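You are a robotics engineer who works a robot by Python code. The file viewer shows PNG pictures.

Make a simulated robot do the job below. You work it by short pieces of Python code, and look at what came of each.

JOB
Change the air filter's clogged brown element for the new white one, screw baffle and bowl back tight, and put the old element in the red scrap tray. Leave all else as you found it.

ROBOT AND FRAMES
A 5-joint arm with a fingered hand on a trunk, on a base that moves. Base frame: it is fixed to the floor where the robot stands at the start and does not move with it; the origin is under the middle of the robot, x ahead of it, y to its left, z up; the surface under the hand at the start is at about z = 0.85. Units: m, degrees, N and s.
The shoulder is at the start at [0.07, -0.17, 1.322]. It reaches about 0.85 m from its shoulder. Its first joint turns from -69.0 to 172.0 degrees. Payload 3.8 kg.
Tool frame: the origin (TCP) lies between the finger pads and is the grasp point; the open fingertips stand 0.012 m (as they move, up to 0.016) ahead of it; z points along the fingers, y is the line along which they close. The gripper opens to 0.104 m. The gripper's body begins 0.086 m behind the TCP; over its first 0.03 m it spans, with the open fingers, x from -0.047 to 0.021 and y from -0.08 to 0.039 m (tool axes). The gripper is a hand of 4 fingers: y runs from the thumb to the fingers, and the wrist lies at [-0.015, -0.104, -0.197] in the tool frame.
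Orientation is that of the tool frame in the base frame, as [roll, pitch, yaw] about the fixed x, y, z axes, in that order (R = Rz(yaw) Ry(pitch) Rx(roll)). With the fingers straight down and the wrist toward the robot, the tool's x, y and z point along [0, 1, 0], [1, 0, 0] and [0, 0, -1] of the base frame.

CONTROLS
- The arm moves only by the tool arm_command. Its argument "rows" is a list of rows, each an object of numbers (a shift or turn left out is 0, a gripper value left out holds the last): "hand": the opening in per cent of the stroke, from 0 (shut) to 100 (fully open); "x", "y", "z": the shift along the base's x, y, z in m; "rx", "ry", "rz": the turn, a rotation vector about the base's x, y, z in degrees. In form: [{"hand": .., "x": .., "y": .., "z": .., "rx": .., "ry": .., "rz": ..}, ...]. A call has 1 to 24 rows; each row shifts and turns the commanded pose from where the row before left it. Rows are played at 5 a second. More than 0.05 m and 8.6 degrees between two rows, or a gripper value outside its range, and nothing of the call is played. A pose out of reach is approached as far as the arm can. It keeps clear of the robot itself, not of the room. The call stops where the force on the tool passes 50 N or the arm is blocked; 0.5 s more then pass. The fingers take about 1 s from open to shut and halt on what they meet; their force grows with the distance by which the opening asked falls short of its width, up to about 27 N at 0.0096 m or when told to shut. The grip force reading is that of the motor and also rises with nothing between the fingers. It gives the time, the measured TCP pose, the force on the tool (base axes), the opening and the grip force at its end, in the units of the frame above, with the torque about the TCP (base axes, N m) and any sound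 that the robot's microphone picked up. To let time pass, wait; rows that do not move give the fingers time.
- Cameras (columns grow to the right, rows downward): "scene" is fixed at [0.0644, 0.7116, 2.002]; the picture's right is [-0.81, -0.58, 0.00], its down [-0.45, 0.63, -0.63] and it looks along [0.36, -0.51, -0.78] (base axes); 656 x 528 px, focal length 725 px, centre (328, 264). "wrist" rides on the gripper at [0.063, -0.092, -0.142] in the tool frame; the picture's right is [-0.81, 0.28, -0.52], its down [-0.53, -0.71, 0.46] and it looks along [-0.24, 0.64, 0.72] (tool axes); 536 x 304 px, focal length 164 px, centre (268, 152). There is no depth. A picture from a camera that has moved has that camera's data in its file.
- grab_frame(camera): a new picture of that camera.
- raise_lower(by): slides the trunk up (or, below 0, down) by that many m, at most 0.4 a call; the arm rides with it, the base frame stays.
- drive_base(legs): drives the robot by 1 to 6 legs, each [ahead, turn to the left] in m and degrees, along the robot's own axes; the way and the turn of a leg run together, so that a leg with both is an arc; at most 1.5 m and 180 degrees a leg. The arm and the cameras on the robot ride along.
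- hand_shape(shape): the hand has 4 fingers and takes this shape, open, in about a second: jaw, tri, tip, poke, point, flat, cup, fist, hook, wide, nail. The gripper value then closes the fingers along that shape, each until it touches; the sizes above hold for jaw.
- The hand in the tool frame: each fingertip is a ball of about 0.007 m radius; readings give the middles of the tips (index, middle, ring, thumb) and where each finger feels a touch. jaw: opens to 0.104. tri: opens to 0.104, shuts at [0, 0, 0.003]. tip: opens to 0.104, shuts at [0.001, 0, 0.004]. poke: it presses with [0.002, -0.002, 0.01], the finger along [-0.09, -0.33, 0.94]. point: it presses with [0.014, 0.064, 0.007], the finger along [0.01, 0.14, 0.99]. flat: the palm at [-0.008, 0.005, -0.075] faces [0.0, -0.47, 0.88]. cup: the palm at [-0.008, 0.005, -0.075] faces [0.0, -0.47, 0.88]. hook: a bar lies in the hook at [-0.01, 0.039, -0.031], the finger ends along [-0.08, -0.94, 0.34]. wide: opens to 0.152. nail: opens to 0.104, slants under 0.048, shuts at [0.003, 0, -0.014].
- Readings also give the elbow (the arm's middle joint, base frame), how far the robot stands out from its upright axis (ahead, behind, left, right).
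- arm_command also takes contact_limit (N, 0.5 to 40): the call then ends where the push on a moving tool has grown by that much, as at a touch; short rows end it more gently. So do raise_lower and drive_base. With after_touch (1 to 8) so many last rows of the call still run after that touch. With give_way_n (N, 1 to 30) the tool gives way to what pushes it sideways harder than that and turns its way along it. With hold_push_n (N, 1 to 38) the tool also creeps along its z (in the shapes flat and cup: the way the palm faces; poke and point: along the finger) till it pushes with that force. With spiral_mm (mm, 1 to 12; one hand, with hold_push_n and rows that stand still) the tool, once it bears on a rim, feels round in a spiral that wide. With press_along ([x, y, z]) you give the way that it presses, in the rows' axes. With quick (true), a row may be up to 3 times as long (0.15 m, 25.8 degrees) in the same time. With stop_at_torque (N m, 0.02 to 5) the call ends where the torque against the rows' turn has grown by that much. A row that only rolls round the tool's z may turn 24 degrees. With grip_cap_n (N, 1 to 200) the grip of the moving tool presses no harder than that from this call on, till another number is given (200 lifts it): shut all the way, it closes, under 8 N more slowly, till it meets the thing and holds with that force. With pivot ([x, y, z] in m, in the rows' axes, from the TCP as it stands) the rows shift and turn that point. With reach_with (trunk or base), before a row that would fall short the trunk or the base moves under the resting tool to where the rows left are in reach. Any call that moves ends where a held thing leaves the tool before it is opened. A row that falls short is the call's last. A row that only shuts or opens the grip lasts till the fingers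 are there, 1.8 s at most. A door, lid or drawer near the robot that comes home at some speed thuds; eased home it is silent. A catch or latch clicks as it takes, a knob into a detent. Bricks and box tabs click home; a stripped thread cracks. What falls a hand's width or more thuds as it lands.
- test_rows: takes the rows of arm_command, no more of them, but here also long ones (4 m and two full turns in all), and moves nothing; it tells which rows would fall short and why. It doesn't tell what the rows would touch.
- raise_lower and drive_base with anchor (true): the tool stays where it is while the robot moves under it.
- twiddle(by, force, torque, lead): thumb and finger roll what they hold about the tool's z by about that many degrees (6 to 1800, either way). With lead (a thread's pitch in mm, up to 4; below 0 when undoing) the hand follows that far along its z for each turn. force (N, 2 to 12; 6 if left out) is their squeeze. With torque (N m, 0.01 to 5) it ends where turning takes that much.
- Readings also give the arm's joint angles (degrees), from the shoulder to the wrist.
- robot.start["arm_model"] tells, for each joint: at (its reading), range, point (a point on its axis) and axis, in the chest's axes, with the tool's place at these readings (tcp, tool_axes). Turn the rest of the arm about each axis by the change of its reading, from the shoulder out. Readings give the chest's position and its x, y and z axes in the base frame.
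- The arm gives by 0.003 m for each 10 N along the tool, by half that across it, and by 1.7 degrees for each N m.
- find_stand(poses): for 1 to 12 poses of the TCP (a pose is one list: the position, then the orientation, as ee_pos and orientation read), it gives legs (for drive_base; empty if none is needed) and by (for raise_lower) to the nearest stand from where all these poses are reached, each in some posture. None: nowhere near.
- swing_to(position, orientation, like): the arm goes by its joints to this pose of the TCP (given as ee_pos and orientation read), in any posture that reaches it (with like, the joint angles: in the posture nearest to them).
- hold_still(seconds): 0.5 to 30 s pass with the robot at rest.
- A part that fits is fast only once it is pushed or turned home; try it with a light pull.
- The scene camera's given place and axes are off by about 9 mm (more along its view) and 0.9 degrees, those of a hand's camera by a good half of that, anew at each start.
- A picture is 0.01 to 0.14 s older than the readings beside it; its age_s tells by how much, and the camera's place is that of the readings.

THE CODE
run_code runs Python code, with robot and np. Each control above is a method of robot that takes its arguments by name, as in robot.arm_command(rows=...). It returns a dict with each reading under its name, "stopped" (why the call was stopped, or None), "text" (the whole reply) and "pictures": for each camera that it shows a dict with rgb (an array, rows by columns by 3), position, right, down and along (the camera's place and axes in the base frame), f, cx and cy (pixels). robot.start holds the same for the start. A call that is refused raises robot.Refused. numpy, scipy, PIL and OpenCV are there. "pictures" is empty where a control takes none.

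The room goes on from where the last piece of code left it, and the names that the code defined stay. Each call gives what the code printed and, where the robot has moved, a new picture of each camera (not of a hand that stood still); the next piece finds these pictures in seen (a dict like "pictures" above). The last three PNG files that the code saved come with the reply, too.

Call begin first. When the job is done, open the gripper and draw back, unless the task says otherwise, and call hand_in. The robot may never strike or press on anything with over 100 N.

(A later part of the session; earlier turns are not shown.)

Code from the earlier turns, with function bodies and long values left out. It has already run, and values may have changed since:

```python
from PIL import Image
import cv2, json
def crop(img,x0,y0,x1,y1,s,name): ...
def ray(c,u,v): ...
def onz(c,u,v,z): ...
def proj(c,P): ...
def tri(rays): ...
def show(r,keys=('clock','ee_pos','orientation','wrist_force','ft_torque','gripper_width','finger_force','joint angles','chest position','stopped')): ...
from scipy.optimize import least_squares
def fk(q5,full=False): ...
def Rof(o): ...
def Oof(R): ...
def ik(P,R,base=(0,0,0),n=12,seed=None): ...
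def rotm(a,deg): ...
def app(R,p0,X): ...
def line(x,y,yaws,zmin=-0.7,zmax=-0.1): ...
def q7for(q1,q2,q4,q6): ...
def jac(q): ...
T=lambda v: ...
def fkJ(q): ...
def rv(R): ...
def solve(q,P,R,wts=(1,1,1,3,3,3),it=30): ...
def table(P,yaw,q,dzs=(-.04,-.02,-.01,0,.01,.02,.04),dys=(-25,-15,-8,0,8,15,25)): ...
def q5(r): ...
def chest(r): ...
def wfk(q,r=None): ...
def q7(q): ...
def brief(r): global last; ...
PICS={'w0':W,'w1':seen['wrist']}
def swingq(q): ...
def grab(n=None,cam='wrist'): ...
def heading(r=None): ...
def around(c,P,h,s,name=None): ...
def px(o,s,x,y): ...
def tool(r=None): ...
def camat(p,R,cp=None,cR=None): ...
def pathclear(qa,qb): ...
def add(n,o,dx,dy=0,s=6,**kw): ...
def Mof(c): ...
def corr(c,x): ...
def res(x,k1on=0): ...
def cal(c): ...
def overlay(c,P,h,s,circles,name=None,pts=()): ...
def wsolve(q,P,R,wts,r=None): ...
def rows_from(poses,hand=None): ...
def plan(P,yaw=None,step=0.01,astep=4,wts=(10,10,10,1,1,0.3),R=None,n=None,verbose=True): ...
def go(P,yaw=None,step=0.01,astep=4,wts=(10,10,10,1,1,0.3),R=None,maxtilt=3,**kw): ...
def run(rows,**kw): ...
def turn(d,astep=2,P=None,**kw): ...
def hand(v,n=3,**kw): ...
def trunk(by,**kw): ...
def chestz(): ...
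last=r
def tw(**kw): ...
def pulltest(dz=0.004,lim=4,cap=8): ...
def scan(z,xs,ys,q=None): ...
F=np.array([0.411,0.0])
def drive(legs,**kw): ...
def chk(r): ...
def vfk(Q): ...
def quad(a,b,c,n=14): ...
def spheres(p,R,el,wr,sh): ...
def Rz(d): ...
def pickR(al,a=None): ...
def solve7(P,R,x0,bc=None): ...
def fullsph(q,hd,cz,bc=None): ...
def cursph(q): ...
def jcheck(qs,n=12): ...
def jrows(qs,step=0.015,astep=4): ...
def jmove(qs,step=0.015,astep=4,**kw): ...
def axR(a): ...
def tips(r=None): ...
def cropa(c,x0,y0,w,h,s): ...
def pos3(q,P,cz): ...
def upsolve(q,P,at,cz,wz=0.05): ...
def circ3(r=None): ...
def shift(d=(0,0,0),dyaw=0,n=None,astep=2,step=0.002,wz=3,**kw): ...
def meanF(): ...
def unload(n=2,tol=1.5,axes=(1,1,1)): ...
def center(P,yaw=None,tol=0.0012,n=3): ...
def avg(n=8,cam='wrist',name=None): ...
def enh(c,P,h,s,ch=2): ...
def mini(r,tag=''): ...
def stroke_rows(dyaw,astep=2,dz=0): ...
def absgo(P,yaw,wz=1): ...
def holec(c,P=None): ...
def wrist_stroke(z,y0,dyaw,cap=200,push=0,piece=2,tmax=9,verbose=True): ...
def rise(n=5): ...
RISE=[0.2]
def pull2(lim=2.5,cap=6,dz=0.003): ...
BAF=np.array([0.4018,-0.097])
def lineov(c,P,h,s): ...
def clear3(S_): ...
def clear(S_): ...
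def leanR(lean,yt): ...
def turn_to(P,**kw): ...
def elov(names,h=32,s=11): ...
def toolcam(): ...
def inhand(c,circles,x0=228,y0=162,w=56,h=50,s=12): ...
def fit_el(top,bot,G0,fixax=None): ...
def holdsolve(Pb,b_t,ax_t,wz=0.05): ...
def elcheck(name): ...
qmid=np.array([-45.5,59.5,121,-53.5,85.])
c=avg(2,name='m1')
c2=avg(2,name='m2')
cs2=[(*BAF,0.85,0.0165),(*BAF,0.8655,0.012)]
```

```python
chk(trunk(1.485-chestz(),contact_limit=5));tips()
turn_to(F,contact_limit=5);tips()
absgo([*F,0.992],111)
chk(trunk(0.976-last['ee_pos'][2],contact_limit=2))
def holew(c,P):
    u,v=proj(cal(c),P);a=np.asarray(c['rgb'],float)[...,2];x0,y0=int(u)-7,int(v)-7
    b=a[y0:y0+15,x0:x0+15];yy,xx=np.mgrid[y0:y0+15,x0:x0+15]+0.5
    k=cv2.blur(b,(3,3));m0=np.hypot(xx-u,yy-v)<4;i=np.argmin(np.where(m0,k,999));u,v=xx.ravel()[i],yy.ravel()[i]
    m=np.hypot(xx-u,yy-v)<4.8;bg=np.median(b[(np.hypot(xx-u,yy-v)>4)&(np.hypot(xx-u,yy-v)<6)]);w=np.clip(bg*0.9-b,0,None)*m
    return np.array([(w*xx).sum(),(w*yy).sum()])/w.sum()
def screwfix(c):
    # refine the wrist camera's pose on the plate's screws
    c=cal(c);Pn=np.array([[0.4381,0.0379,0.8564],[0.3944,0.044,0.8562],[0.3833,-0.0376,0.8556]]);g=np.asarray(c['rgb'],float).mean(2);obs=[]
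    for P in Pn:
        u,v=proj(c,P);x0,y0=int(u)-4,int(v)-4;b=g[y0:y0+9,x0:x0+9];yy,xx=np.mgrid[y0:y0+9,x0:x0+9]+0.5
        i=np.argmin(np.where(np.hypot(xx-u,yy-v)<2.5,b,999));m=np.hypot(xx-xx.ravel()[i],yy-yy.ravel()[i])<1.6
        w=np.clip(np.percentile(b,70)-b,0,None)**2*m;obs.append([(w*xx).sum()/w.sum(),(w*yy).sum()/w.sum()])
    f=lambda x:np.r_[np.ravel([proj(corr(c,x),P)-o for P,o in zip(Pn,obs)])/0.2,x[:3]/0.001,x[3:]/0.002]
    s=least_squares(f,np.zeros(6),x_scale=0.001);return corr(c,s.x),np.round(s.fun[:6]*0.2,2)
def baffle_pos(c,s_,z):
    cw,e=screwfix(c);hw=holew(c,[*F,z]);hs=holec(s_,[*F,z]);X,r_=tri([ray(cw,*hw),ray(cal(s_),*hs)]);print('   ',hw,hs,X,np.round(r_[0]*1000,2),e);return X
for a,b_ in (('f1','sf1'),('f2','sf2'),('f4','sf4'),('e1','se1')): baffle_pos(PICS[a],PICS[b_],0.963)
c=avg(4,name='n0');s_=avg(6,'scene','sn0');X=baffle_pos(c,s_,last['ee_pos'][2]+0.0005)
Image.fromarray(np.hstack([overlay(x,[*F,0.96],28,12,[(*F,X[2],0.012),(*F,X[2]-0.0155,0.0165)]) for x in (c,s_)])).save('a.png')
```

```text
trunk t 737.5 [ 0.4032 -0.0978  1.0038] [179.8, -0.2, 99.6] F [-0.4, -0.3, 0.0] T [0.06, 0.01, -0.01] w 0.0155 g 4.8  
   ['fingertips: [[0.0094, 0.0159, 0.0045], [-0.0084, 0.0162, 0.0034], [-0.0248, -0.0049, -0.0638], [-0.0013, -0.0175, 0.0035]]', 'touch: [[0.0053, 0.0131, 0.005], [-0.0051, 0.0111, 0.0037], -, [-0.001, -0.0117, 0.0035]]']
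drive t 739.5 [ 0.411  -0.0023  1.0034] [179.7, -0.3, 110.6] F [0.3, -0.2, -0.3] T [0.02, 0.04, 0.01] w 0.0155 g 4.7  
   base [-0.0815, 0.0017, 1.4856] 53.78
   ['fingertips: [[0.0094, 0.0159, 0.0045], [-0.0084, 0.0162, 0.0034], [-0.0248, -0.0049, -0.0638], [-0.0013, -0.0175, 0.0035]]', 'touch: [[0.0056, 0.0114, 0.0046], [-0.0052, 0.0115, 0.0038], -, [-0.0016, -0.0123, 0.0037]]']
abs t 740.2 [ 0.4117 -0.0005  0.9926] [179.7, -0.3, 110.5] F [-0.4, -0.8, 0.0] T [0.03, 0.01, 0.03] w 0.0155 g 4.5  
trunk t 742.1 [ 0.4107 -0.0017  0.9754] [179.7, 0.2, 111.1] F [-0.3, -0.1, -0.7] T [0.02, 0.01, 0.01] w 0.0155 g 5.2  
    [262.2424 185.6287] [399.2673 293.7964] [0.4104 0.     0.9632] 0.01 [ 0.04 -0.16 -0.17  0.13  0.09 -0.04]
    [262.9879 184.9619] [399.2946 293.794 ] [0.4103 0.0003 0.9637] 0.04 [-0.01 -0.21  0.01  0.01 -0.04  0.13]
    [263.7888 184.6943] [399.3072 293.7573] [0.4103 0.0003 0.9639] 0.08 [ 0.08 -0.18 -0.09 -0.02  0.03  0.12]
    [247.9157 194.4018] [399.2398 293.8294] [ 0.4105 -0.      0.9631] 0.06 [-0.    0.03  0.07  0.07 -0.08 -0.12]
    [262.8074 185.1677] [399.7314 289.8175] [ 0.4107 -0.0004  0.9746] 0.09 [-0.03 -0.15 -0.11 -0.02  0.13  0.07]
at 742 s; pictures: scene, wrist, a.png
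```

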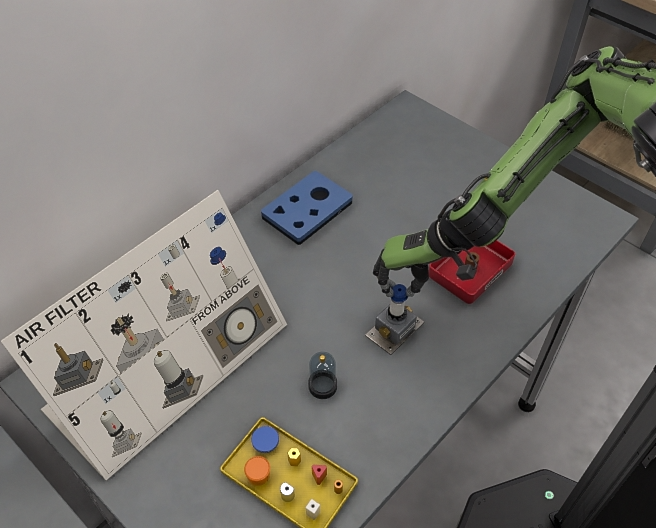

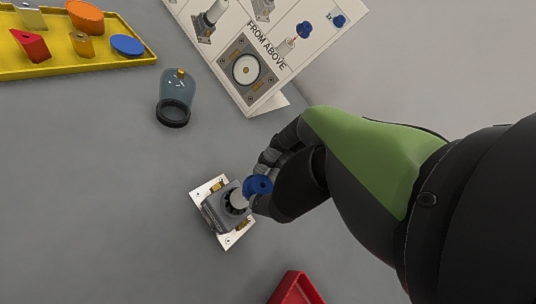

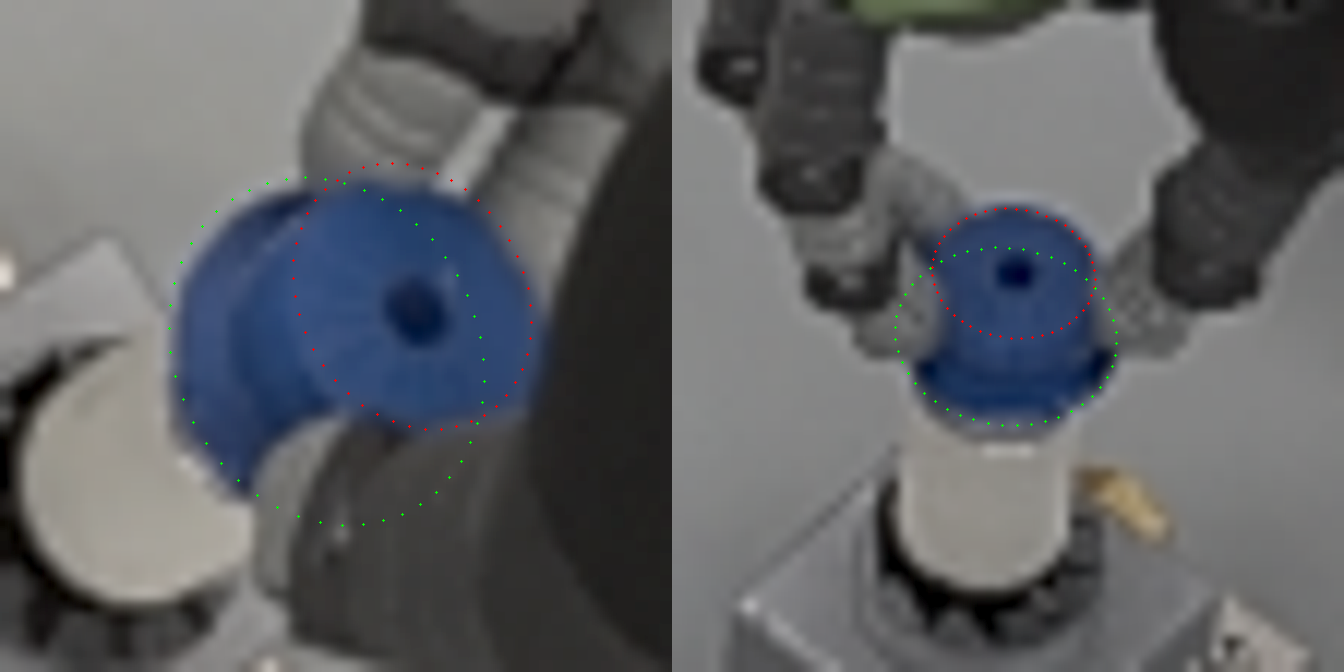

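```python
AXB=np.array([0.4104,0.00015])
d=AXB-X[:2]
mini(robot.arm_command(rows=[{'x':float(d[0]),'y':float(d[1])},{},{}]))
c=avg(3,name='n1');s_=avg(5,'scene','sn1');X=baffle_pos(c,s_,0.9746)
r=trunk(-0.014,contact_limit=2);meanF();tips()
c=avg(3,name='n2');s_=avg(5,'scene','sn2');X=baffle_pos(c,s_,last['ee_pos'][2]-0.0005)
```

```text
t 742.8 [ 0.4105 -0.0013  0.9754] [179.8, 0.0, 111.0] F [0.05, -0.09, 0.21] T [0.04, 0.0, 0.01] w 0.0155 g 5.2  
    [262.7824 185.1771] [399.6932 290.2147] [0.4104 0.0003 0.9745] 0.18 [ 0.   -0.44 -0.03  0.16  0.03  0.14]
trunk t 744.2 [ 0.4106 -0.0007  0.9694] [179.9, 0.0, 111.0] F [2.7, 1.2, -0.2] T [0.01, -0.03, 0.03] w 0.0156 g 4.8 the force on the tool changed by as much as was asked; the commanded pose is now the measured one 
hold t 744.8 [ 0.4107 -0.0005  0.9692] [179.8, 0.0, 111.0] F [1.67, 0.2, 0.16] T [0.05, -0.01, 0.02] w 0.0149 g 5.4  
   ['fingertips: [[0.0094, 0.0159, 0.0045], [-0.0084, 0.0162, 0.0034], [-0.0248, -0.0049, -0.0638], [-0.0003, -0.0177, 0.0031]]', 'touch: [[0.0059, 0.0116, 0.0057], [-0.0059, 0.0126, 0.0039], -, [-0.0009, -0.0114, 0.0026]]']
    [262.9019 185.3127] [399.481  292.5975] [0.4102 0.0003 0.9673] 0.03 [ 0.08 -0.19 -0.15  0.07  0.03  0.03]
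at 745 s; pictures: scene, wrist
```

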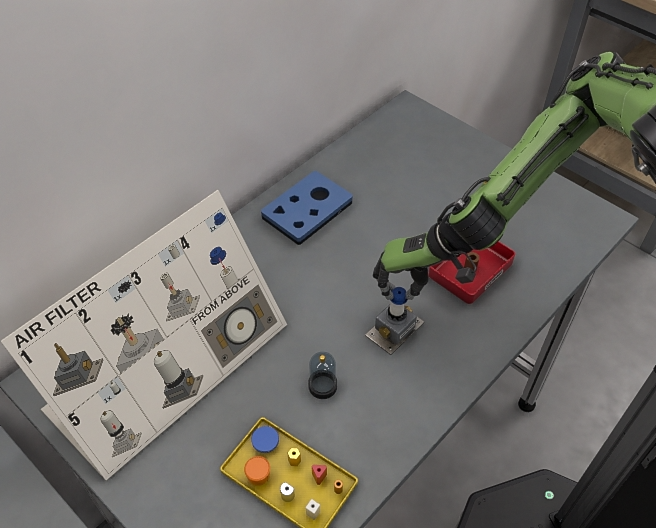

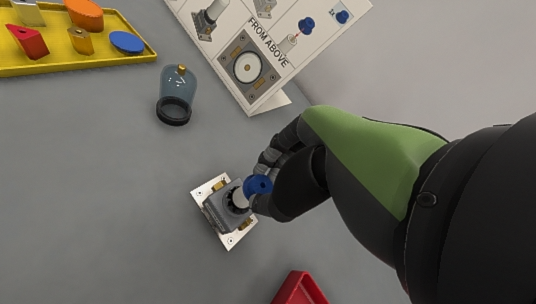

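```python
rows=stroke_rows(-12)
mini(robot.arm_command(rows=[{'z':-0.0008},{},{}]))
mini(robot.arm_command(rows=rows+[{},{}],stop_at_torque=0.15))
hand(0,2,grip_cap_n=3);hand(28,3);hand(40,3)
RISE[0]=3.5;rise()
chk(trunk(1.485-chestz()))
absgo([*F,0.999],111)
r=robot.hand_shape(shape='tip');mini(r)
hand(40)
absgo([*F,0.990],111)
chk(trunk(0.967-last['ee_pos'][2],contact_limit=3))
rise();TOTB=0
for k in range(2):
    r=tw(by=180,force=6);TOTB+=r['fingers rolled'];rise()
    if r['stopped']:break
```

```text
t 745.9 [ 0.4106 -0.0004  0.9669] [179.8, 0.0, 111.0] F [0.73, -0.4, 2.1] T [-0.01, 0.01, 0.0] w 0.0172 g 6.6  
 t 747.7 [ 0.4105 -0.0001  0.9669] [-179.4, 0.0, 98.7] F [1.27, -1.24, 0.81] T [-0.03, -0.04, 0.02] w 0.0187 g 6.3  
hand t 748.6 [ 0.4103 -0.      0.9674] [-179.5, 0.0, 98.8] F [1.52, -1.36, 0.65] T [0.02, -0.01, -0.02] w 0.0164 g 3.3  
hand t 750.1 [0.4111 0.0005 0.9664] [-179.4, 0.0, 98.7] F [0.59, -0.28, 0.28] T [0.06, 0.02, -0.02] w 0.0275 g 0.0  
hand t 751.3 [0.4111 0.0004 0.9664] [-179.4, 0.0, 98.7] F [-0.2, 0.12, 0.07] T [0.01, -0.03, 0.0] w 0.0382 g 0.1  
   hole [399.4755 292.5766] rise mm 3.68
trunk t 752.3 [ 0.4105 -0.0007  0.9889] [-179.6, -0.1, 98.8] F [-0.9, -0.7, -0.7] T [0.02, -0.02, 0.02] w 0.0382 g 0.1  
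abs t 753.2 [ 0.4116 -0.0005  0.9996] [179.5, -0.1, 110.8] F [0.5, 0.1, 0.3] T [0.0, -0.03, -0.03] w 0.0382 g 0.1  
 t 754.1 [ 0.4113 -0.0009  0.9995] [179.5, -0.1, 110.7] F [-0.3, 0.8, -0.4] T [0.02, -0.02, -0.01] w 0.09 g 0.0  
hand t 756.2 [ 0.4114 -0.0009  0.9995] [179.5, -0.1, 110.7] F [-0.02, 0.06, -0.07] T [0.01, -0.03, 0.0] w 0.0416 g 0.0  
abs t 756.9 [ 0.4108 -0.0001  0.9905] [179.7, -0.2, 110.8] F [-0.3, 0.4, -0.4] T [0.03, 0.0, 0.01] w 0.0416 g 0.0  
trunk t 759.0 [0.412  0.0003 0.9683] [179.6, -0.1, 110.7] F [0.1, 0.5, -0.4] T [0.01, 0.02, -0.01] w 0.0416 g 0.1  
   hole [399.4864 292.5899] rise mm 3.64
tw t 774.0 [0.4099 0.0007 0.9659] [179.7, -0.2, 110.8] F [0.01, 0.09, 0.12] T [0.0, -0.01, 0.01] w 0.0278 g 0.0  
    ['fingertips: [[0.0073, 0.0218, 0.0037], [-0.0078, -0.0031, -0.0454], [-0.0254, -0.0063, -0.0535], [-0.0084, -0.0195, 0.0032]]', 'fingers rolled: 179.0', 'strokes: 6']
   hole [399.4154 292.8374] rise mm 2.9
tw t 788.8 [0.4099 0.0008 0.9659] [179.7, -0.2, 110.8] F [-1.13, -0.27, 0.48] T [0.0, 0.01, 0.03] w 0.024 g 0.1  
    ['fingertips: [[0.0061, 0.022, 0.0038], [-0.0078, -0.0037, -0.0467], [-0.0252, -0.0076, -0.0533], [-0.0064, -0.0202, 0.0032]]', 'fingers rolled: 178.0', 'strokes: 6']
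   hole [399.4422 293.0585] rise mm 2.24
at 789 s; pictures: scene, wrist
```

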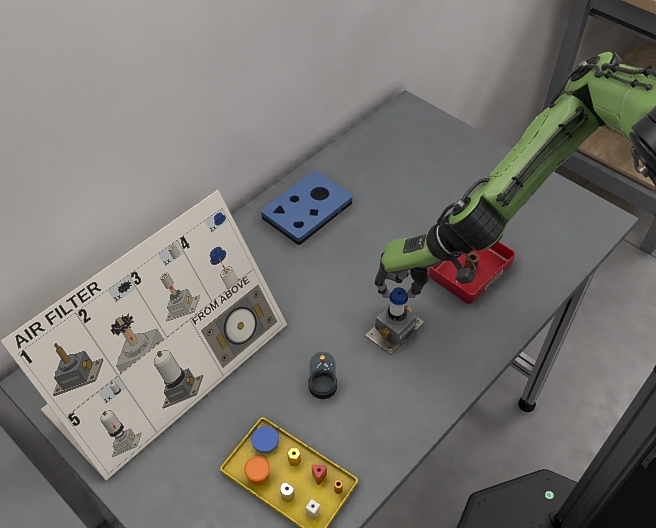

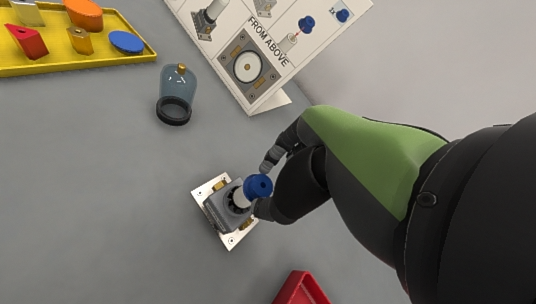

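```python
for k in range(7):
    hand(33,2);absgo([*F,0.9632+max(RISE[0]-0.3,0)/1000],111)
    r0=RISE[0]
    r=tw(by=180,force=6 if RISE[0]>1 else 10);TOTB+=r['fingers rolled'];rise()
    if r['stopped'] or r0-RISE[0]<0.15:break
print(TOTB)
```

```text
hand t 789.6 [0.4099 0.0008 0.9659] [179.7, -0.2, 110.8] F [0.16, -0.17, 0.01] T [-0.02, 0.0, -0.02] w 0.0329 g 0.0  
abs t 790.2 [ 0.4119 -0.0023  0.9654] [179.7, -0.2, 110.8] F [-0.2, -0.5, 0.1] T [0.02, 0.0, 0.04] w 0.0329 g 0.1  
tw t 803.2 [ 0.412  -0.0023  0.9654] [179.7, -0.2, 110.8] F [0.9, 0.37, 0.01] T [0.02, 0.03, 0.02] w 0.0272 g 0.0  
    ['fingertips: [[0.0073, 0.0219, 0.004], [-0.0089, -0.0031, -0.0442], [-0.0248, -0.0075, -0.0531], [-0.0067, -0.0213, 0.0029]]', 'fingers rolled: 177.0', 'strokes: 5']
   hole [399.3354 293.2508] rise mm 1.67
hand t 804.0 [ 0.412  -0.0022  0.9655] [179.7, -0.2, 110.8] F [0.13, -0.13, -0.06] T [-0.03, -0.02, 0.02] w 0.0317 g 0.0  
abs t 804.4 [ 0.412  -0.0022  0.9655] [179.7, -0.2, 110.8] F [0.5, 0.7, 0.2] T [0.01, 0.0, 0.02] w 0.0317 g 0.1  
tw t 811.4 [ 0.412  -0.0019  0.9649] [179.7, -0.2, 110.8] F [0.87, 0.17, 0.4] T [-0.01, 0.01, 0.01] w 0.025 g 0.1 it turns too hard, or the strokes slip, at about 0.05 N m 
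    ['fingertips: [[-0.0013, 0.0222, 0.0051], [-0.0083, -0.0023, -0.0452], [-0.0255, -0.0058, -0.0546], [0.001, -0.0219, 0.0033]]', 'fingers rolled: 89.0', 'strokes: 2', 'stopped: it turns too hard, or the strokes slip, at about 0.05 N m']
   hole [399.3127 293.3698] rise mm 1.31
623.0
at 811 s; pictures: scene, wrist
```

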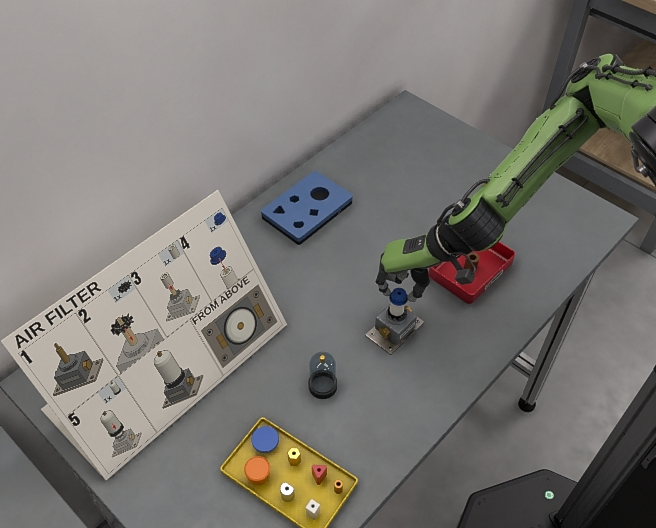

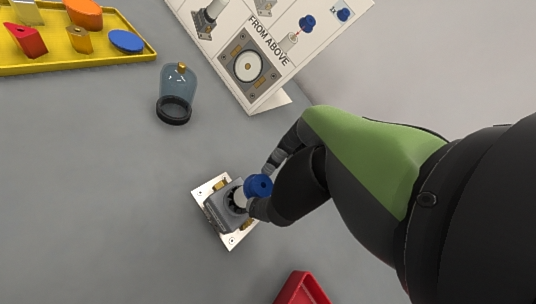

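```python
for k in range(5):
    hand(36,2);absgo([*F,0.972],111);absgo([*F,0.9632+max(RISE[0]-0.3,0)/1000],111)
    r0=RISE[0]
    r=tw(by=150,force=10);TOTB+=r['fingers rolled'];rise()
    if r0-RISE[0]<0.15 or (r['stopped'] and RISE[0]<0.5):break
print(TOTB)
```

```text
hand t 812.3 [ 0.412  -0.0019  0.9649] [179.7, -0.2, 110.8] F [-0.09, 0.03, -0.01] T [-0.02, 0.01, -0.02] w 0.0357 g 0.0  
abs t 813.0 [0.4108 0.0007 0.9725] [179.6, -0.3, 110.9] F [0.2, -0.1, 0.5] T [0.03, 0.0, 0.04] w 0.0357 g 0.1  
abs t 813.6 [0.4107 0.0007 0.9638] [179.6, -0.2, 110.8] F [-1.2, -0.3, 0.0] T [-0.01, 0.04, -0.01] w 0.0357 g 0.1  
tw t 826.5 [0.4109 0.0009 0.9639] [179.6, -0.2, 110.8] F [-0.38, -0.05, 0.06] T [0.0, 0.0, 0.0] w 0.0266 g 0.1  
    ['fingertips: [[0.0068, 0.0217, 0.0047], [-0.0086, -0.0029, -0.0441], [-0.0255, -0.0061, -0.0535], [-0.0077, -0.0203, 0.0029]]', 'fingers rolled: 149.0', 'strokes: 5']
   hole [399.4176 293.5193] rise mm 0.87
hand t 827.2 [0.4109 0.0009 0.9639] [179.6, -0.2, 110.8] F [-0.11, 0.18, -0.15] T [-0.01, -0.02, 0.0] w 0.0372 g 0.1  
abs t 828.0 [0.4111 0.0002 0.9728] [179.5, -0.1, 110.8] F [0.7, 0.4, -0.4] T [0.02, 0.01, 0.01] w 0.0372 g 0.1  
abs t 828.6 [0.4108 0.0004 0.9635] [179.8, -0.2, 110.8] F [-0.8, 0.2, 0.4] T [0.0, 0.03, 0.01] w 0.0372 g 0.1  
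tw t 841.7 [0.4113 0.0003 0.9635] [179.7, -0.2, 110.8] F [1.13, 0.4, 0.0] T [0.03, -0.02, -0.01] w 0.026 g 0.0  
    ['fingertips: [[0.0074, 0.0204, 0.0046], [-0.0092, -0.0029, -0.0452], [-0.0246, -0.0058, -0.054], [-0.0075, -0.0206, 0.0033]]', 'fingers rolled: 150.0', 'strokes: 5']
   hole [399.3048 293.6726] rise mm 0.41
hand t 842.7 [0.4113 0.0004 0.9635] [179.7, -0.2, 110.8] F [0.11, 0.05, -0.05] T [-0.01, 0.02, 0.04] w 0.0333 g 0.0  
abs t 843.4 [ 0.4125 -0.0002  0.9729] [179.6, -0.1, 110.9] F [-0.5, -0.5, 0.6] T [0.03, 0.02, 0.03] w 0.0333 g 0.1  
abs t 844.1 [ 0.4122 -0.0007  0.9638] [179.8, -0.2, 110.7] F [-0.4, 0.0, 0.1] T [-0.02, 0.04, 0.02] w 0.0333 g 0.0  
tw t 855.2 [ 0.4119 -0.0007  0.9637] [179.9, -0.2, 110.7] F [0.8, 0.47, 0.0] T [-0.02, 0.02, 0.01] w 0.0279 g 0.0 it turns too hard, or the strokes slip, at about 0.08 N m 
    ['fingertips: [[0.0052, 0.0215, 0.0046], [-0.0084, -0.0038, -0.0449], [-0.0248, -0.0058, -0.0538], [-0.0047, -0.0225, 0.0032]]', 'fingers rolled: 141.0', 'strokes: 4', 'stopped: it turns too hard, or the strokes slip, at about 0.08 N m']
   hole [399.3663 293.7667] rise mm 0.13
1063.0
at 855 s; pictures: scene, wrist
```

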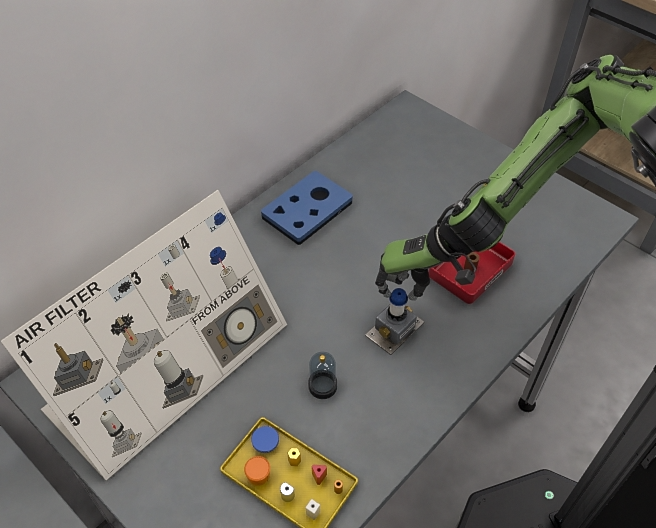

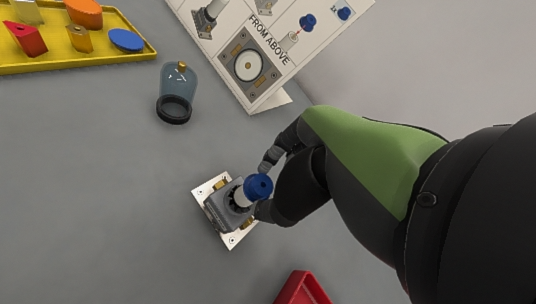

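```python
hand(42)
chk(trunk(1.485-chestz()))
absgo([*F,0.996],111)
r=robot.hand_shape(shape='tri');mini(r)
hand(40)
absgo([*F,0.989],124)
chk(trunk(0.9638-last['ee_pos'][2],contact_limit=3))
for k in range(2):
    out=wrist_stroke(0.9635,126,-28,tmax=0.33);rise()
    if max(o[1] for o in out)>0.3:break
```

```text
hand t 856.3 [ 0.412  -0.0005  0.9638] [179.9, -0.2, 110.7] F [-0.12, -0.12, -0.12] T [0.03, 0.02, 0.03] w 0.0402 g 0.0  
trunk t 857.3 [0.4111 0.0004 0.9872] [179.9, -0.2, 110.7] F [0.7, -0.1, -0.4] T [0.0, 0.03, 0.03] w 0.0402 g 0.2  
abs t 858.1 [0.4111 0.0007 0.9957] [179.8, -0.2, 110.8] F [0.0, 0.7, 0.4] T [0.02, -0.02, -0.02] w 0.0403 g 0.0  
 t 859.0 [0.4107 0.0006 0.9956] [179.8, -0.2, 110.7] F [0.2, -0.5, -0.3] T [-0.01, -0.02, -0.01] w 0.0957 g 0.0  
hand t 861.3 [0.4107 0.0006 0.9957] [179.8, -0.2, 110.7] F [-0.16, -0.19, 0.01] T [-0.01, 0.01, 0.01] w 0.0422 g 0.0  
abs t 862.2 [ 0.4107 -0.0006  0.9887] [179.5, -0.1, 123.9] F [-0.9, 0.0, 0.2] T [-0.02, -0.01, 0.0] w 0.0421 g 0.1  
trunk t 864.3 [ 0.4112 -0.0004  0.9641] [179.4, 0.0, 123.7] F [0.0, -0.6, 0.1] T [0.03, 0.03, 0.02] w 0.0421 g 0.0  
abs t 865.0 [0.4119 0.0003 0.963 ] [179.1, -0.3, 125.8] F [0.0, -0.8, -0.1] T [0.01, 0.0, 0.03] w 0.0421 g 0.0  
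grip t 868.2 [ 0.4111 -0.0003  0.9647] [179.1, -0.1, 125.8] F [0.56, 0.09, 0.3] T [-0.02, -0.11, -0.05] w 0.0157 g 27.0  
   ['fingertips: [[0.0104, 0.0141, 0.0028], [-0.0085, 0.0146, 0.0042], [-0.0248, -0.0042, -0.0659], [0.0017, -0.0174, 0.002]]', 'touch: [[0.0082, 0.01, 0.0029], [-0.0046, 0.0123, 0.0069], -, [0.0009, -0.012, 0.0019]]']
   yaw,Tz,Flat,Fz,thumbx [(122.0, -0.01, 1.5, 0.44, -0.1), (118.0, 0.05, 2.0, 0.44, -0.8), (114.2, 0.11, 0.6, 0.13, 1.0), (110.4, 0.08, 1.8, 0.16, 1.6), (106.2, 0.1, 2.3, 0.21, -0.3), (102.4, 0.12, 2.4, 0.57, -1.5), (98.1, 0.13, 3.0, -0.24, -0.9)]  []
hand t 877.4 [ 0.411  -0.0005  0.963 ] [-179.3, 0.0, 98.0] F [-0.12, 0.44, -0.45] T [0.05, 0.0, -0.03] w 0.0417 g 0.1  
   hole [399.3019 293.7692] rise mm 0.12
abs t 878.7 [ 0.4103 -0.0012  0.9627] [179.2, -0.3, 126.0] F [0.1, -0.7, 0.7] T [0.02, -0.04, 0.01] w 0.0417 g 0.0  
grip t 882.1 [ 0.4131 -0.0013  0.9633] [179.1, -0.2, 125.9] F [0.76, -0.1, 0.74] T [-0.04, -0.02, -0.01] w 0.0142 g 27.4  
   ['fingertips: [[0.0101, 0.0149, 0.0042], [-0.0078, 0.0143, 0.004], [-0.0242, -0.004, -0.0641], [-0.0001, -0.0169, 0.0034]]', 'touch: [[0.0071, 0.0106, 0.0044], [-0.0064, 0.0109, 0.0057], -, [0.001, -0.0115, 0.0032]]']
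   yaw,Tz,Flat,Fz,thumbx [(122.1, 0.18, 2.2, -0.31, -0.7), (118.3, 0.15, 3.5, 0.16, -0.7), (114.1, 0.18, 2.7, -0.18, -0.7), (110.4, 0.2, 1.3, 0.27, -0.7), (106.4, 0.19, 2.8, 0.17, -0.7), (102.3, 0.18, 1.3, 0.32, -1.5), (98.4, 0.16, 0.4, 0.95, -1.5)]  []
hand t 891.4 [ 0.4118 -0.0006  0.9621] [-179.4, -0.2, 98.1] F [0.15, 0.24, 0.8] T [0.02, 0.02, -0.02] w 0.042 g 0.1  
   hole [399.2789 293.7922] rise mm 0.05
at 891 s; pictures: scene, wrist
```

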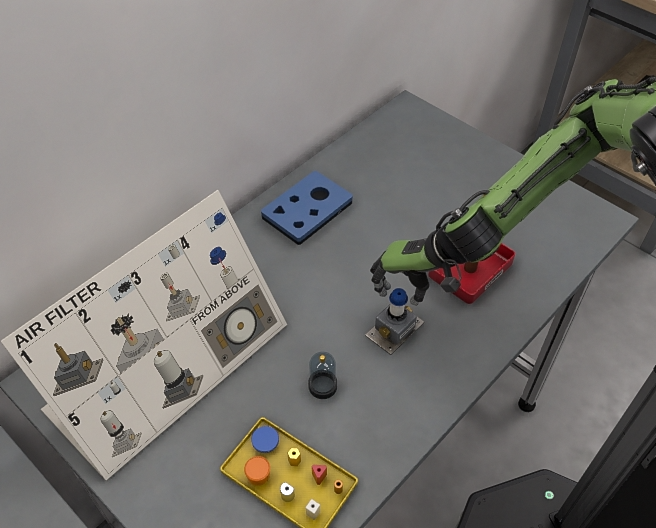

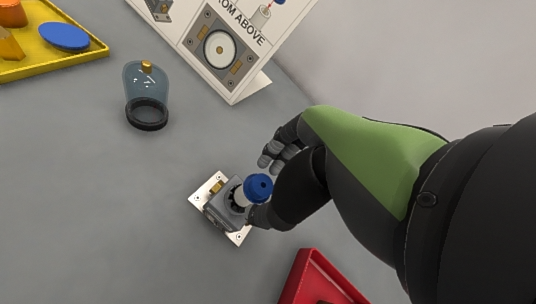

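```python
for k in range(2):
    out=wrist_stroke(0.9628,126,-28,tmax=0.33);rise(8)
    if np.sort([o[1] for o in out])[-2]>0.28:break
```

```text
abs t 892.6 [ 0.4118 -0.0003  0.9616] [179.1, -0.2, 125.9] F [0.2, -0.3, 0.4] T [-0.02, -0.02, -0.02] w 0.042 g 0.1  
grip t 895.6 [ 0.4114 -0.0001  0.9617] [178.8, 0.0, 125.9] F [-2.09, -1.82, 1.76] T [0.04, -0.11, -0.04] w 0.0159 g 27.1  
   ['fingertips: [[0.0084, 0.0152, 0.0031], [-0.0088, 0.0187, 0.0045], [-0.0248, -0.0038, -0.065], [0.0008, -0.0169, 0.0028]]', 'touch: [[0.0062, 0.0121, 0.0058], [-0.005, 0.0162, 0.0123], -, [-0.0002, -0.0122, 0.0029]]']
   yaw,Tz,Flat,Fz,thumbx [(122.4, 0.1, 4.3, 0.81, -1.9), (118.3, 0.03, 3.9, -0.15, -2.3), (114.0, 0.08, 5.7, 0.16, -2.4), (110.3, 0.13, 3.5, 0.22, -2.4), (106.4, 0.17, 3.9, 0.11, -3.2), (102.4, 0.24, 3.2, 1.36, -2.4), (98.5, 0.24, 3.1, 0.71, -1.3)]  []
hand t 904.7 [ 0.4105 -0.0003  0.9628] [-179.1, 0.0, 98.1] F [-0.42, -0.23, 0.55] T [-0.01, -0.03, 0.01] w 0.0427 g 0.1  
   hole [399.3121 293.8273] rise mm -0.05
abs t 905.9 [ 0.4109 -0.0001  0.9631] [179.1, -0.1, 126.0] F [-0.3, 0.1, 0.2] T [-0.02, 0.01, -0.03] w 0.0427 g 0.0  
grip t 909.0 [0.4129 0.0006 0.9626] [178.9, 0.1, 125.8] F [1.3, -1.07, 1.53] T [0.04, -0.16, -0.03] w 0.0157 g 26.8  
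   ['fingertips: [[0.0094, 0.0145, 0.0041], [-0.0081, 0.017, 0.004], [-0.0247, -0.0035, -0.0652], [-0.0005, -0.0188, 0.0025]]', 'touch: [[0.0071, 0.0098, 0.0037], [-0.0039, 0.0145, 0.0117], -, [-0.0002, -0.0138, 0.0035]]']
   yaw,Tz,Flat,Fz,thumbx [(121.9, -0.01, 3.3, 3.13, -2.5), (118.1, 0.06, 1.9, 0.66, -2.5), (114.4, 0.11, 1.9, -0.23, 2.4), (110.1, 0.03, 3.7, 0.48, 2.5), (106.1, 0.01, 2.9, 1.32, 1.2), (102.2, 0.06, 4.6, -0.14, 0.3), (98.1, 0.03, 4.3, -0.15, -2.4)]  []
hand t 918.1 [0.4104 0.0007 0.9619] [-179.2, -0.4, 98.1] F [-0.93, 0.08, 0.1] T [0.01, 0.01, 0.02] w 0.0416 g 0.0  
   hole [399.3121 293.8089] rise mm 0.0
at 918 s; pictures: scene, wrist
```

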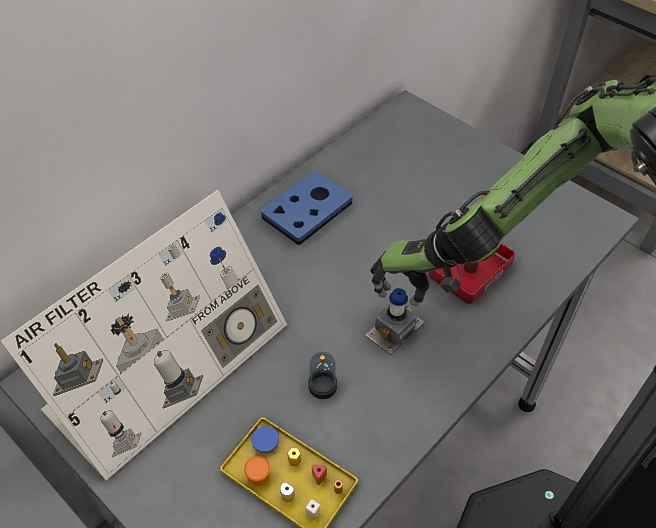

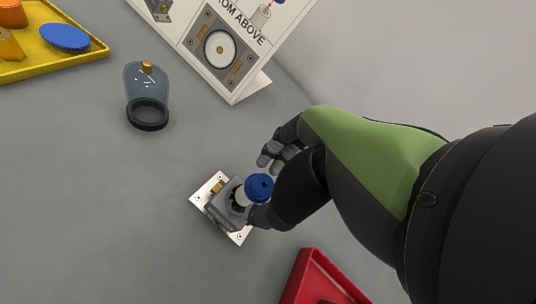

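```python
SOUNDS=[]
if not hasattr(robot,'_ac'):
    robot._ac=robot.arm_command
    def _ac(**kw):
        r=robot._ac(**kw)
        for l in r['text'].split('\n'):
            if l.startswith('heard'): SOUNDS.append((r['clock'],l));print('!!!',r['clock'],l)
        return r
    robot.arm_command=_ac
absgo([*F,0.972],111)
out=wrist_stroke(0.9648,124,-24,tmax=0.33,piece=1);rise(8)
```

```text
abs t 919.1 [0.4105 0.0003 0.9728] [179.6, -0.1, 111.0] F [-1.2, 0.2, -0.1] T [-0.01, -0.05, 0.04] w 0.0415 g 0.1  
abs t 920.0 [ 0.4114 -0.0004  0.9647] [179.3, 0.0, 124.0] F [0.5, -0.6, 0.1] T [-0.04, 0.0, -0.02] w 0.0415 g 0.0  
grip t 923.4 [ 0.4113 -0.0004  0.9645] [179.2, 0.0, 124.0] F [0.11, 0.16, -0.1] T [0.05, -0.03, 0.05] w 0.0146 g 26.9  
   ['fingertips: [[0.0108, 0.0131, 0.0041], [-0.0092, 0.0147, 0.0036], [-0.0245, -0.0042, -0.0643], [-0.0001, -0.0172, 0.0025]]', 'touch: [[0.0075, 0.0107, 0.0044], [-0.007, 0.0108, 0.0025], -, [-0.0004, -0.0114, 0.0032]]']
   yaw,Tz,Flat,Fz,thumbx [(122.0, 0.11, 1.1, -0.03, -0.1), (120.1, 0.11, 1.9, -0.76, 5.1), (118.5, 0.1, 4.1, -2.27, 4.2), (116.1, 0.02, 2.9, -1.81, 4.2), (114.1, 0.04, 2.5, -1.29, 2.4), (112.1, 0.06, 4.0, -2.24, 2.4), (110.4, 0.15, 6.0, -1.85, 0.5), (108.3, 0.18, 7.2, -3.35, 0.0), (106.6, 0.23, 9.9, -4.52, -0.8), (104.5, 0.21, 9.6, -4.18, -1.4), (102.4, 0.15, 6.9, 0.01, -1.4), (100.0, 0.06, 6.1, 0.02, -1.3)]  []
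hand t 934.8 [0.4105 0.0021 0.9654] [-179.6, -0.2, 100.0] F [-0.54, 0.57, -0.47] T [0.01, 0.02, 0.01] w 0.043 g 0.1  
   hole [399.2969 293.7903] rise mm 0.06
at 935 s; pictures: scene, wrist
```

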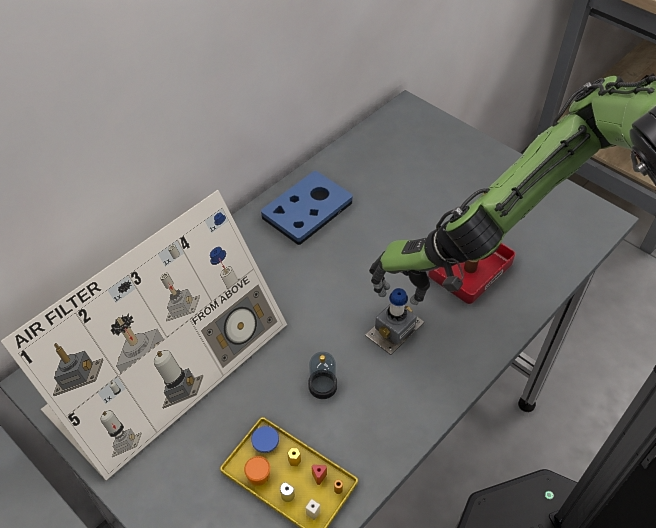

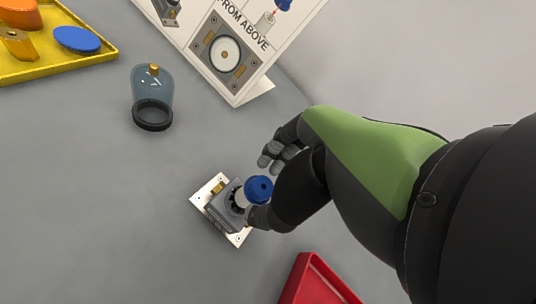

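```python
absgo([*F,0.972],115)
out=wrist_stroke(0.9618,128,-32,tmax=0.33,piece=1,push=15);rise(8)
```

```text
abs t 936.5 [0.4102 0.0003 0.9719] [179.6, 0.1, 114.8] F [0.6, 0.0, 0.0] T [-0.02, -0.01, -0.03] w 0.043 g 0.0  
abs t 937.5 [ 0.4115 -0.0006  0.9622] [178.9, 0.3, 128.0] F [0.8, 1.4, 0.5] T [0.03, -0.02, -0.02] w 0.043 g 0.0  
grip t 940.8 [ 0.4111 -0.0006  0.9621] [178.8, 0.0, 128.0] F [0.3, -0.18, 1.12] T [0.07, -0.14, -0.02] w 0.0169 g 26.9  
   ['fingertips: [[0.0082, 0.0151, 0.0042], [-0.0097, 0.0172, 0.0043], [-0.0253, -0.0046, -0.0649], [-0.0015, -0.0167, 0.0032]]', 'touch: [[0.0065, 0.0121, 0.0052], [-0.0044, 0.0151, 0.0106], -, [-0.0001, -0.0132, 0.003]]']
pushed t 943.5 [0.4123 0.0019 0.9612] [178.3, 0.2, 128.1] F [0.8, -7.06, 18.99] T [0.1, -0.19, -0.1] w 0.017 g 27.0  
   ['fingertips: [[0.0084, 0.012, 0.0033], [-0.0101, 0.016, 0.0046], [-0.0253, -0.0046, -0.0649], [-0.001, -0.0172, 0.0028]]', 'touch: [[0.0066, 0.0114, 0.0051], [-0.0068, 0.0138, 0.0114], -, [-0.0016, -0.0141, 0.0021]]']
   yaw,Tz,Flat,Fz,thumbx [(126.0, -0.06, 6.8, 18.36, -1.9), (124.1, -0.08, 6.2, 17.12, -2.4), (122.2, 0.02, 4.7, 15.15, -3.8), (120.2, 0.01, 4.0, 14.01, -4.5), (118.4, 0.1, 3.5, 13.46, -4.5), (116.5, 0.21, 3.2, 11.59, -4.5), (114.7, 0.21, 2.8, 14.45, -5.3), (112.6, 0.22, 2.5, 10.45, 1.7), (110.4, 0.14, 4.4, 8.93, 1.2), (108.5, 0.08, 6.6, 7.06, -0.6), (106.4, 0.07, 8.0, 6.35, -3.0), (104.7, 0.08, 10.3, 4.51, -3.0), (102.7, 0.13, 11.3, 3.66, -4.0), (100.6, 0.18, 11.6, 3.08, -5.1), (98.8, 0.19, 12.9, 4.63, -5.1), (96.6, 0.2, 13.3, 4.06, -5.1)]  []
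hand t 958.8 [0.4128 0.004  0.9619] [-179.3, -0.5, 96.4] F [-2.78, 1.63, -2.19] T [0.02, -0.02, -0.01] w 0.0411 g 0.2  
   hole [399.2915 293.8202] rise mm -0.03
at 959 s; pictures: scene, wrist
```

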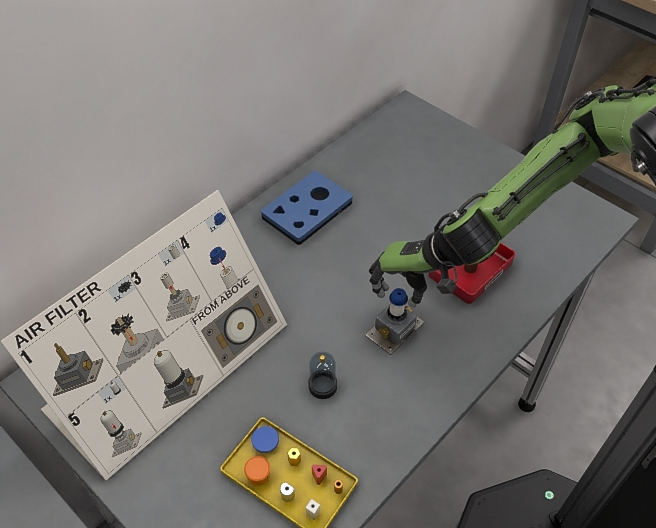

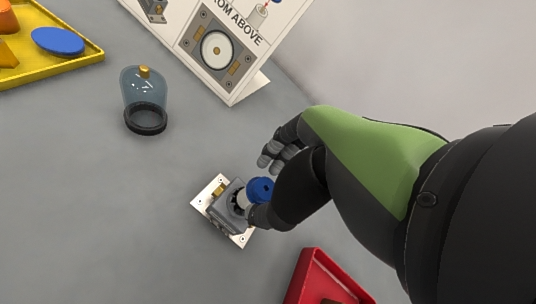

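```python
def wrist_stroke(z,y0,dyaw,cap=200,piece=1,tmax=9,op=48,P=None,back=True):
    P=F if P is None else P
    absgo([*P,z],y0)
    rows=stroke_rows(dyaw)
    robot.arm_command(rows=[{'hand':0},{},{}],grip_cap_n=6)
    r=robot.arm_command(rows=[{'hand':0},{},{},{},{},{},{}],grip_cap_n=cap);mini(r,'grip');tips()
    out=[]
    for k in range(0,len(rows),piece):
        r=robot.arm_command(rows=rows[k:k+piece]+[{},{}]);globals()['last']=r
        out.append((r['orientation'][2],r['ft_torque'][2],round(float(np.hypot(*r['mean force'][:2])),1),r['mean force'][2],round(r['fingertips'][3][0]*1000,1)))
        if r['stopped'] or np.linalg.norm(r['wrist_force'])>25 or abs(r['ft_torque'][2])>tmax: break
    print('   yaw,Tz,Flat,Fz,thumbx',out,r['stopped'] or '');tips()
    hand(0,2,grip_cap_n=6);hand(op)
    return out
hand(50);absgo([*F,0.972],115)
absgo([*F,0.965],124)
chk(trunk(-0.011,contact_limit=3))
out=wrist_stroke(0.9535,124,-26,tmax=0.33);rise(8)
```

```text
hand t 959.8 [0.4128 0.004  0.9619] [-179.3, -0.5, 96.4] F [-0.1, -0.14, -0.01] T [-0.01, 0.02, -0.02] w 0.0498 g 0.0  
abs t 960.9 [0.411  0.0009 0.9712] [179.7, 0.1, 115.1] F [0.7, 0.4, -0.5] T [-0.02, -0.01, 0.0] w 0.0498 g 0.1  
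abs t 961.9 [ 0.4101 -0.0002  0.9658] [179.4, -0.1, 124.1] F [0.9, 0.0, 0.0] T [0.01, 0.02, -0.01] w 0.0498 g 0.0  
trunk t 963.1 [ 0.4129 -0.0008  0.9531] [179.3, 0.0, 124.0] F [-0.3, 0.2, 0.6] T [0.02, 0.02, -0.03] w 0.0498 g 0.1  
abs t 963.6 [0.4105 0.0003 0.9534] [179.2, 0.0, 124.0] F [-0.8, 0.6, -0.4] T [0.01, -0.01, -0.02] w 0.0498 g 0.1  
grip t 967.5 [ 0.4112 -0.001   0.9529] [179.2, 0.0, 124.0] F [1.44, -1.39, -0.11] T [0.02, 0.0, 0.0] w 0.0228 g 26.5  
   ['fingertips: [[0.009, 0.0199, 0.0029], [-0.0095, 0.0179, 0.0038], [-0.0255, -0.0048, -0.0664], [-0.0013, -0.0205, 0.0024]]', 'touch: [[0.0097, 0.0154, 0.0032], [-0.0083, 0.0142, 0.0043], -, [-0.0003, -0.0158, 0.0014]]']
   yaw,Tz,Flat,Fz,thumbx [(122.2, 0.11, 3.0, 0.17, -1.3), (120.4, 0.07, 1.7, 0.38, -2.1), (118.1, 0.21, 2.3, -0.01, -2.1), (116.3, 0.25, 2.0, -0.17, -2.1), (114.3, 0.25, 2.7, 0.49, 0.4), (112.3, 0.26, 2.8, 0.35, 0.4), (110.3, 0.28, 2.6, -0.29, -0.9), (108.7, 0.32, 2.8, -0.07, -0.9), (106.7, 0.27, 2.2, 0.34, -2.3), (104.4, 0.19, 4.8, -0.25, -0.8), (102.2, 0.28, 6.8, 0.35, -0.8), (100.7, 0.23, 6.3, -0.26, -0.3), (98.6, 0.33, 6.7, 0.33, -0.3)] 
   ['fingertips: [[0.0082, 0.0198, 0.0033], [-0.0095, 0.0163, 0.0044], [-0.0255, -0.0048, -0.0664], [-0.0003, -0.0207, 0.0033]]', 'touch: [[0.0076, 0.0168, 0.0039], [-0.006, 0.014, 0.0037], -, [0.0017, -0.0169, 0.0024]]']
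hand t 977.9 [ 0.4114 -0.0015  0.954 ] [-179.5, 0.0, 98.1] F [0.04, -5.04, 0.17] T [-0.02, -0.03, -0.05] w 0.0254 g 7.2  
hand t 979.4 [ 0.4111 -0.0009  0.9539] [-179.4, 0.0, 98.0] F [0.32, -0.78, -0.09] T [-0.05, 0.0, -0.02] w 0.0493 g 0.1  
   hole [399.3028 293.7819] rise mm 0.08
at 979 s; pictures: scene, wrist
```

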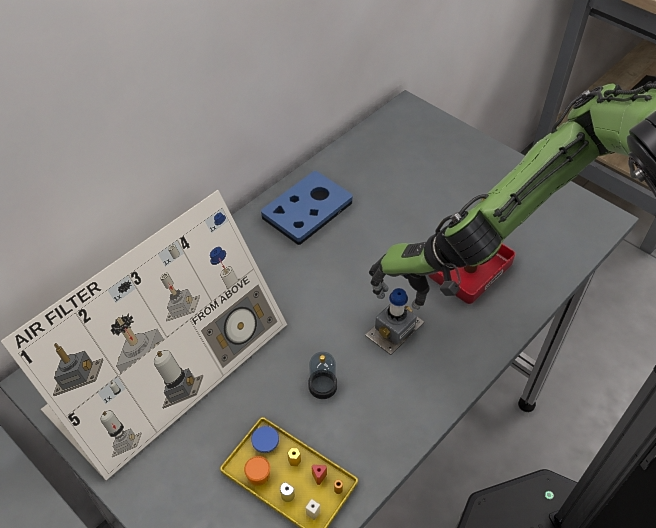

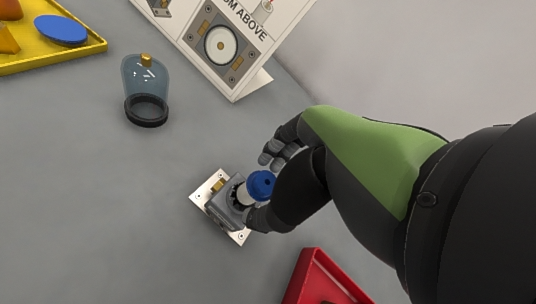

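```python
out=wrist_stroke(0.9535,122,-20,tmax=0.34);rise(8)
absgo([*F,0.9625],111)
hand(0,4,grip_cap_n=12)
r=robot.arm_command(rows=[{'z':0.001}]*4+[{},{}],contact_limit=5);mini(r,'pull')
hand(0,2,grip_cap_n=4);hand(45);rise(8)
chk(trunk(1.485-chestz()));print(SOUNDS)
```

```text
abs t 980.6 [ 0.4111 -0.0017  0.952 ] [179.4, 0.0, 122.1] F [-0.3, -0.5, -0.9] T [0.03, -0.01, -0.01] w 0.0493 g 0.0  
grip t 984.4 [ 0.4108 -0.0014  0.9521] [179.3, 0.0, 122.0] F [-0.56, 0.12, 0.08] T [0.03, 0.01, 0.04] w 0.0225 g 26.9  
   ['fingertips: [[0.0088, 0.019, 0.0038], [-0.0086, 0.0187, 0.0033], [-0.0245, -0.0042, -0.065], [0.0003, -0.0201, 0.0025]]', 'touch: [[0.0064, 0.016, 0.0038], [-0.007, 0.0151, 0.0031], -, [-0.0005, -0.0165, 0.0029]]']
   yaw,Tz,Flat,Fz,thumbx [(120.2, 0.04, 1.5, 0.14, -0.8), (118.2, 0.13, 0.9, 0.53, -0.8), (115.9, 0.09, 1.2, 0.38, -0.8), (114.1, 0.13, 3.6, 0.4, -1.5), (112.3, 0.17, 3.2, -0.03, -1.0), (110.3, 0.19, 4.5, 0.04, -1.6), (108.3, 0.23, 5.1, -0.02, -1.1), (106.5, 0.27, 5.5, -0.08, -1.0), (104.6, 0.38, 4.5, -0.02, -1.0)] 
   ['fingertips: [[0.0076, 0.0189, 0.0039], [-0.0083, 0.0182, 0.0028], [-0.0251, -0.0042, -0.0662], [-0.001, -0.0206, 0.0031]]', 'touch: [[0.0066, 0.0147, 0.0037], [-0.0071, 0.0136, 0.0026], -, [0.0007, -0.0158, 0.0033]]']
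hand t 992.7 [ 0.4115 -0.0013  0.9539] [-179.9, 0.2, 104.4] F [1.81, -4.24, -0.13] T [0.0, -0.03, 0.15] w 0.0247 g 7.6  
hand t 994.4 [0.4104 0.0007 0.9534] [-179.7, 0.1, 104.2] F [0.31, -0.69, -0.26] T [0.03, 0.0, -0.01] w 0.0501 g 0.1  
   hole [399.2889 293.8075] rise mm 0.01
abs t 995.5 [ 0.41   -0.0007  0.9629] [179.5, 0.0, 111.3] F [-0.2, -0.2, -0.1] T [0.01, 0.02, 0.03] w 0.0501 g 0.1  
hand t 998.1 [0.4118 0.0013 0.9634] [179.4, 0.0, 111.2] F [0.26, 0.14, 0.11] T [0.02, -0.13, 0.0] w 0.0166 g 12.1  
pull t 999.4 [0.412  0.0013 0.9632] [179.5, 0.0, 111.3] F [0.1, 1.9, 0.0] T [0.03, -0.01, 0.09] w 0.0178 g 12.1 stopped in row 4: the force on the tool changed by as much as was asked; the commanded pose now lies on the row's line, as far along as the tool got 
hand t 1000.2 [0.4119 0.001  0.9633] [179.5, 0.0, 111.3] F [1.04, 1.91, -0.33] T [0.07, -0.09, 0.04] w 0.0184 g 4.4  
hand t 1001.7 [ 0.4103 -0.0007  0.9634] [179.8, 0.0, 111.1] F [0.69, 0.56, -0.26] T [0.01, -0.02, -0.01] w 0.0473 g 0.1  
   hole [399.3289 293.7822] rise mm 0.08
trunk t 1002.8 [ 0.411  -0.0007  0.9984] [179.8, -0.1, 111.1] F [-0.4, -0.3, 0.3] T [-0.01, 0.0, 0.03] w 0.0474 g 0.1  
[]
at 1003 s; pictures: scene, wrist
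```

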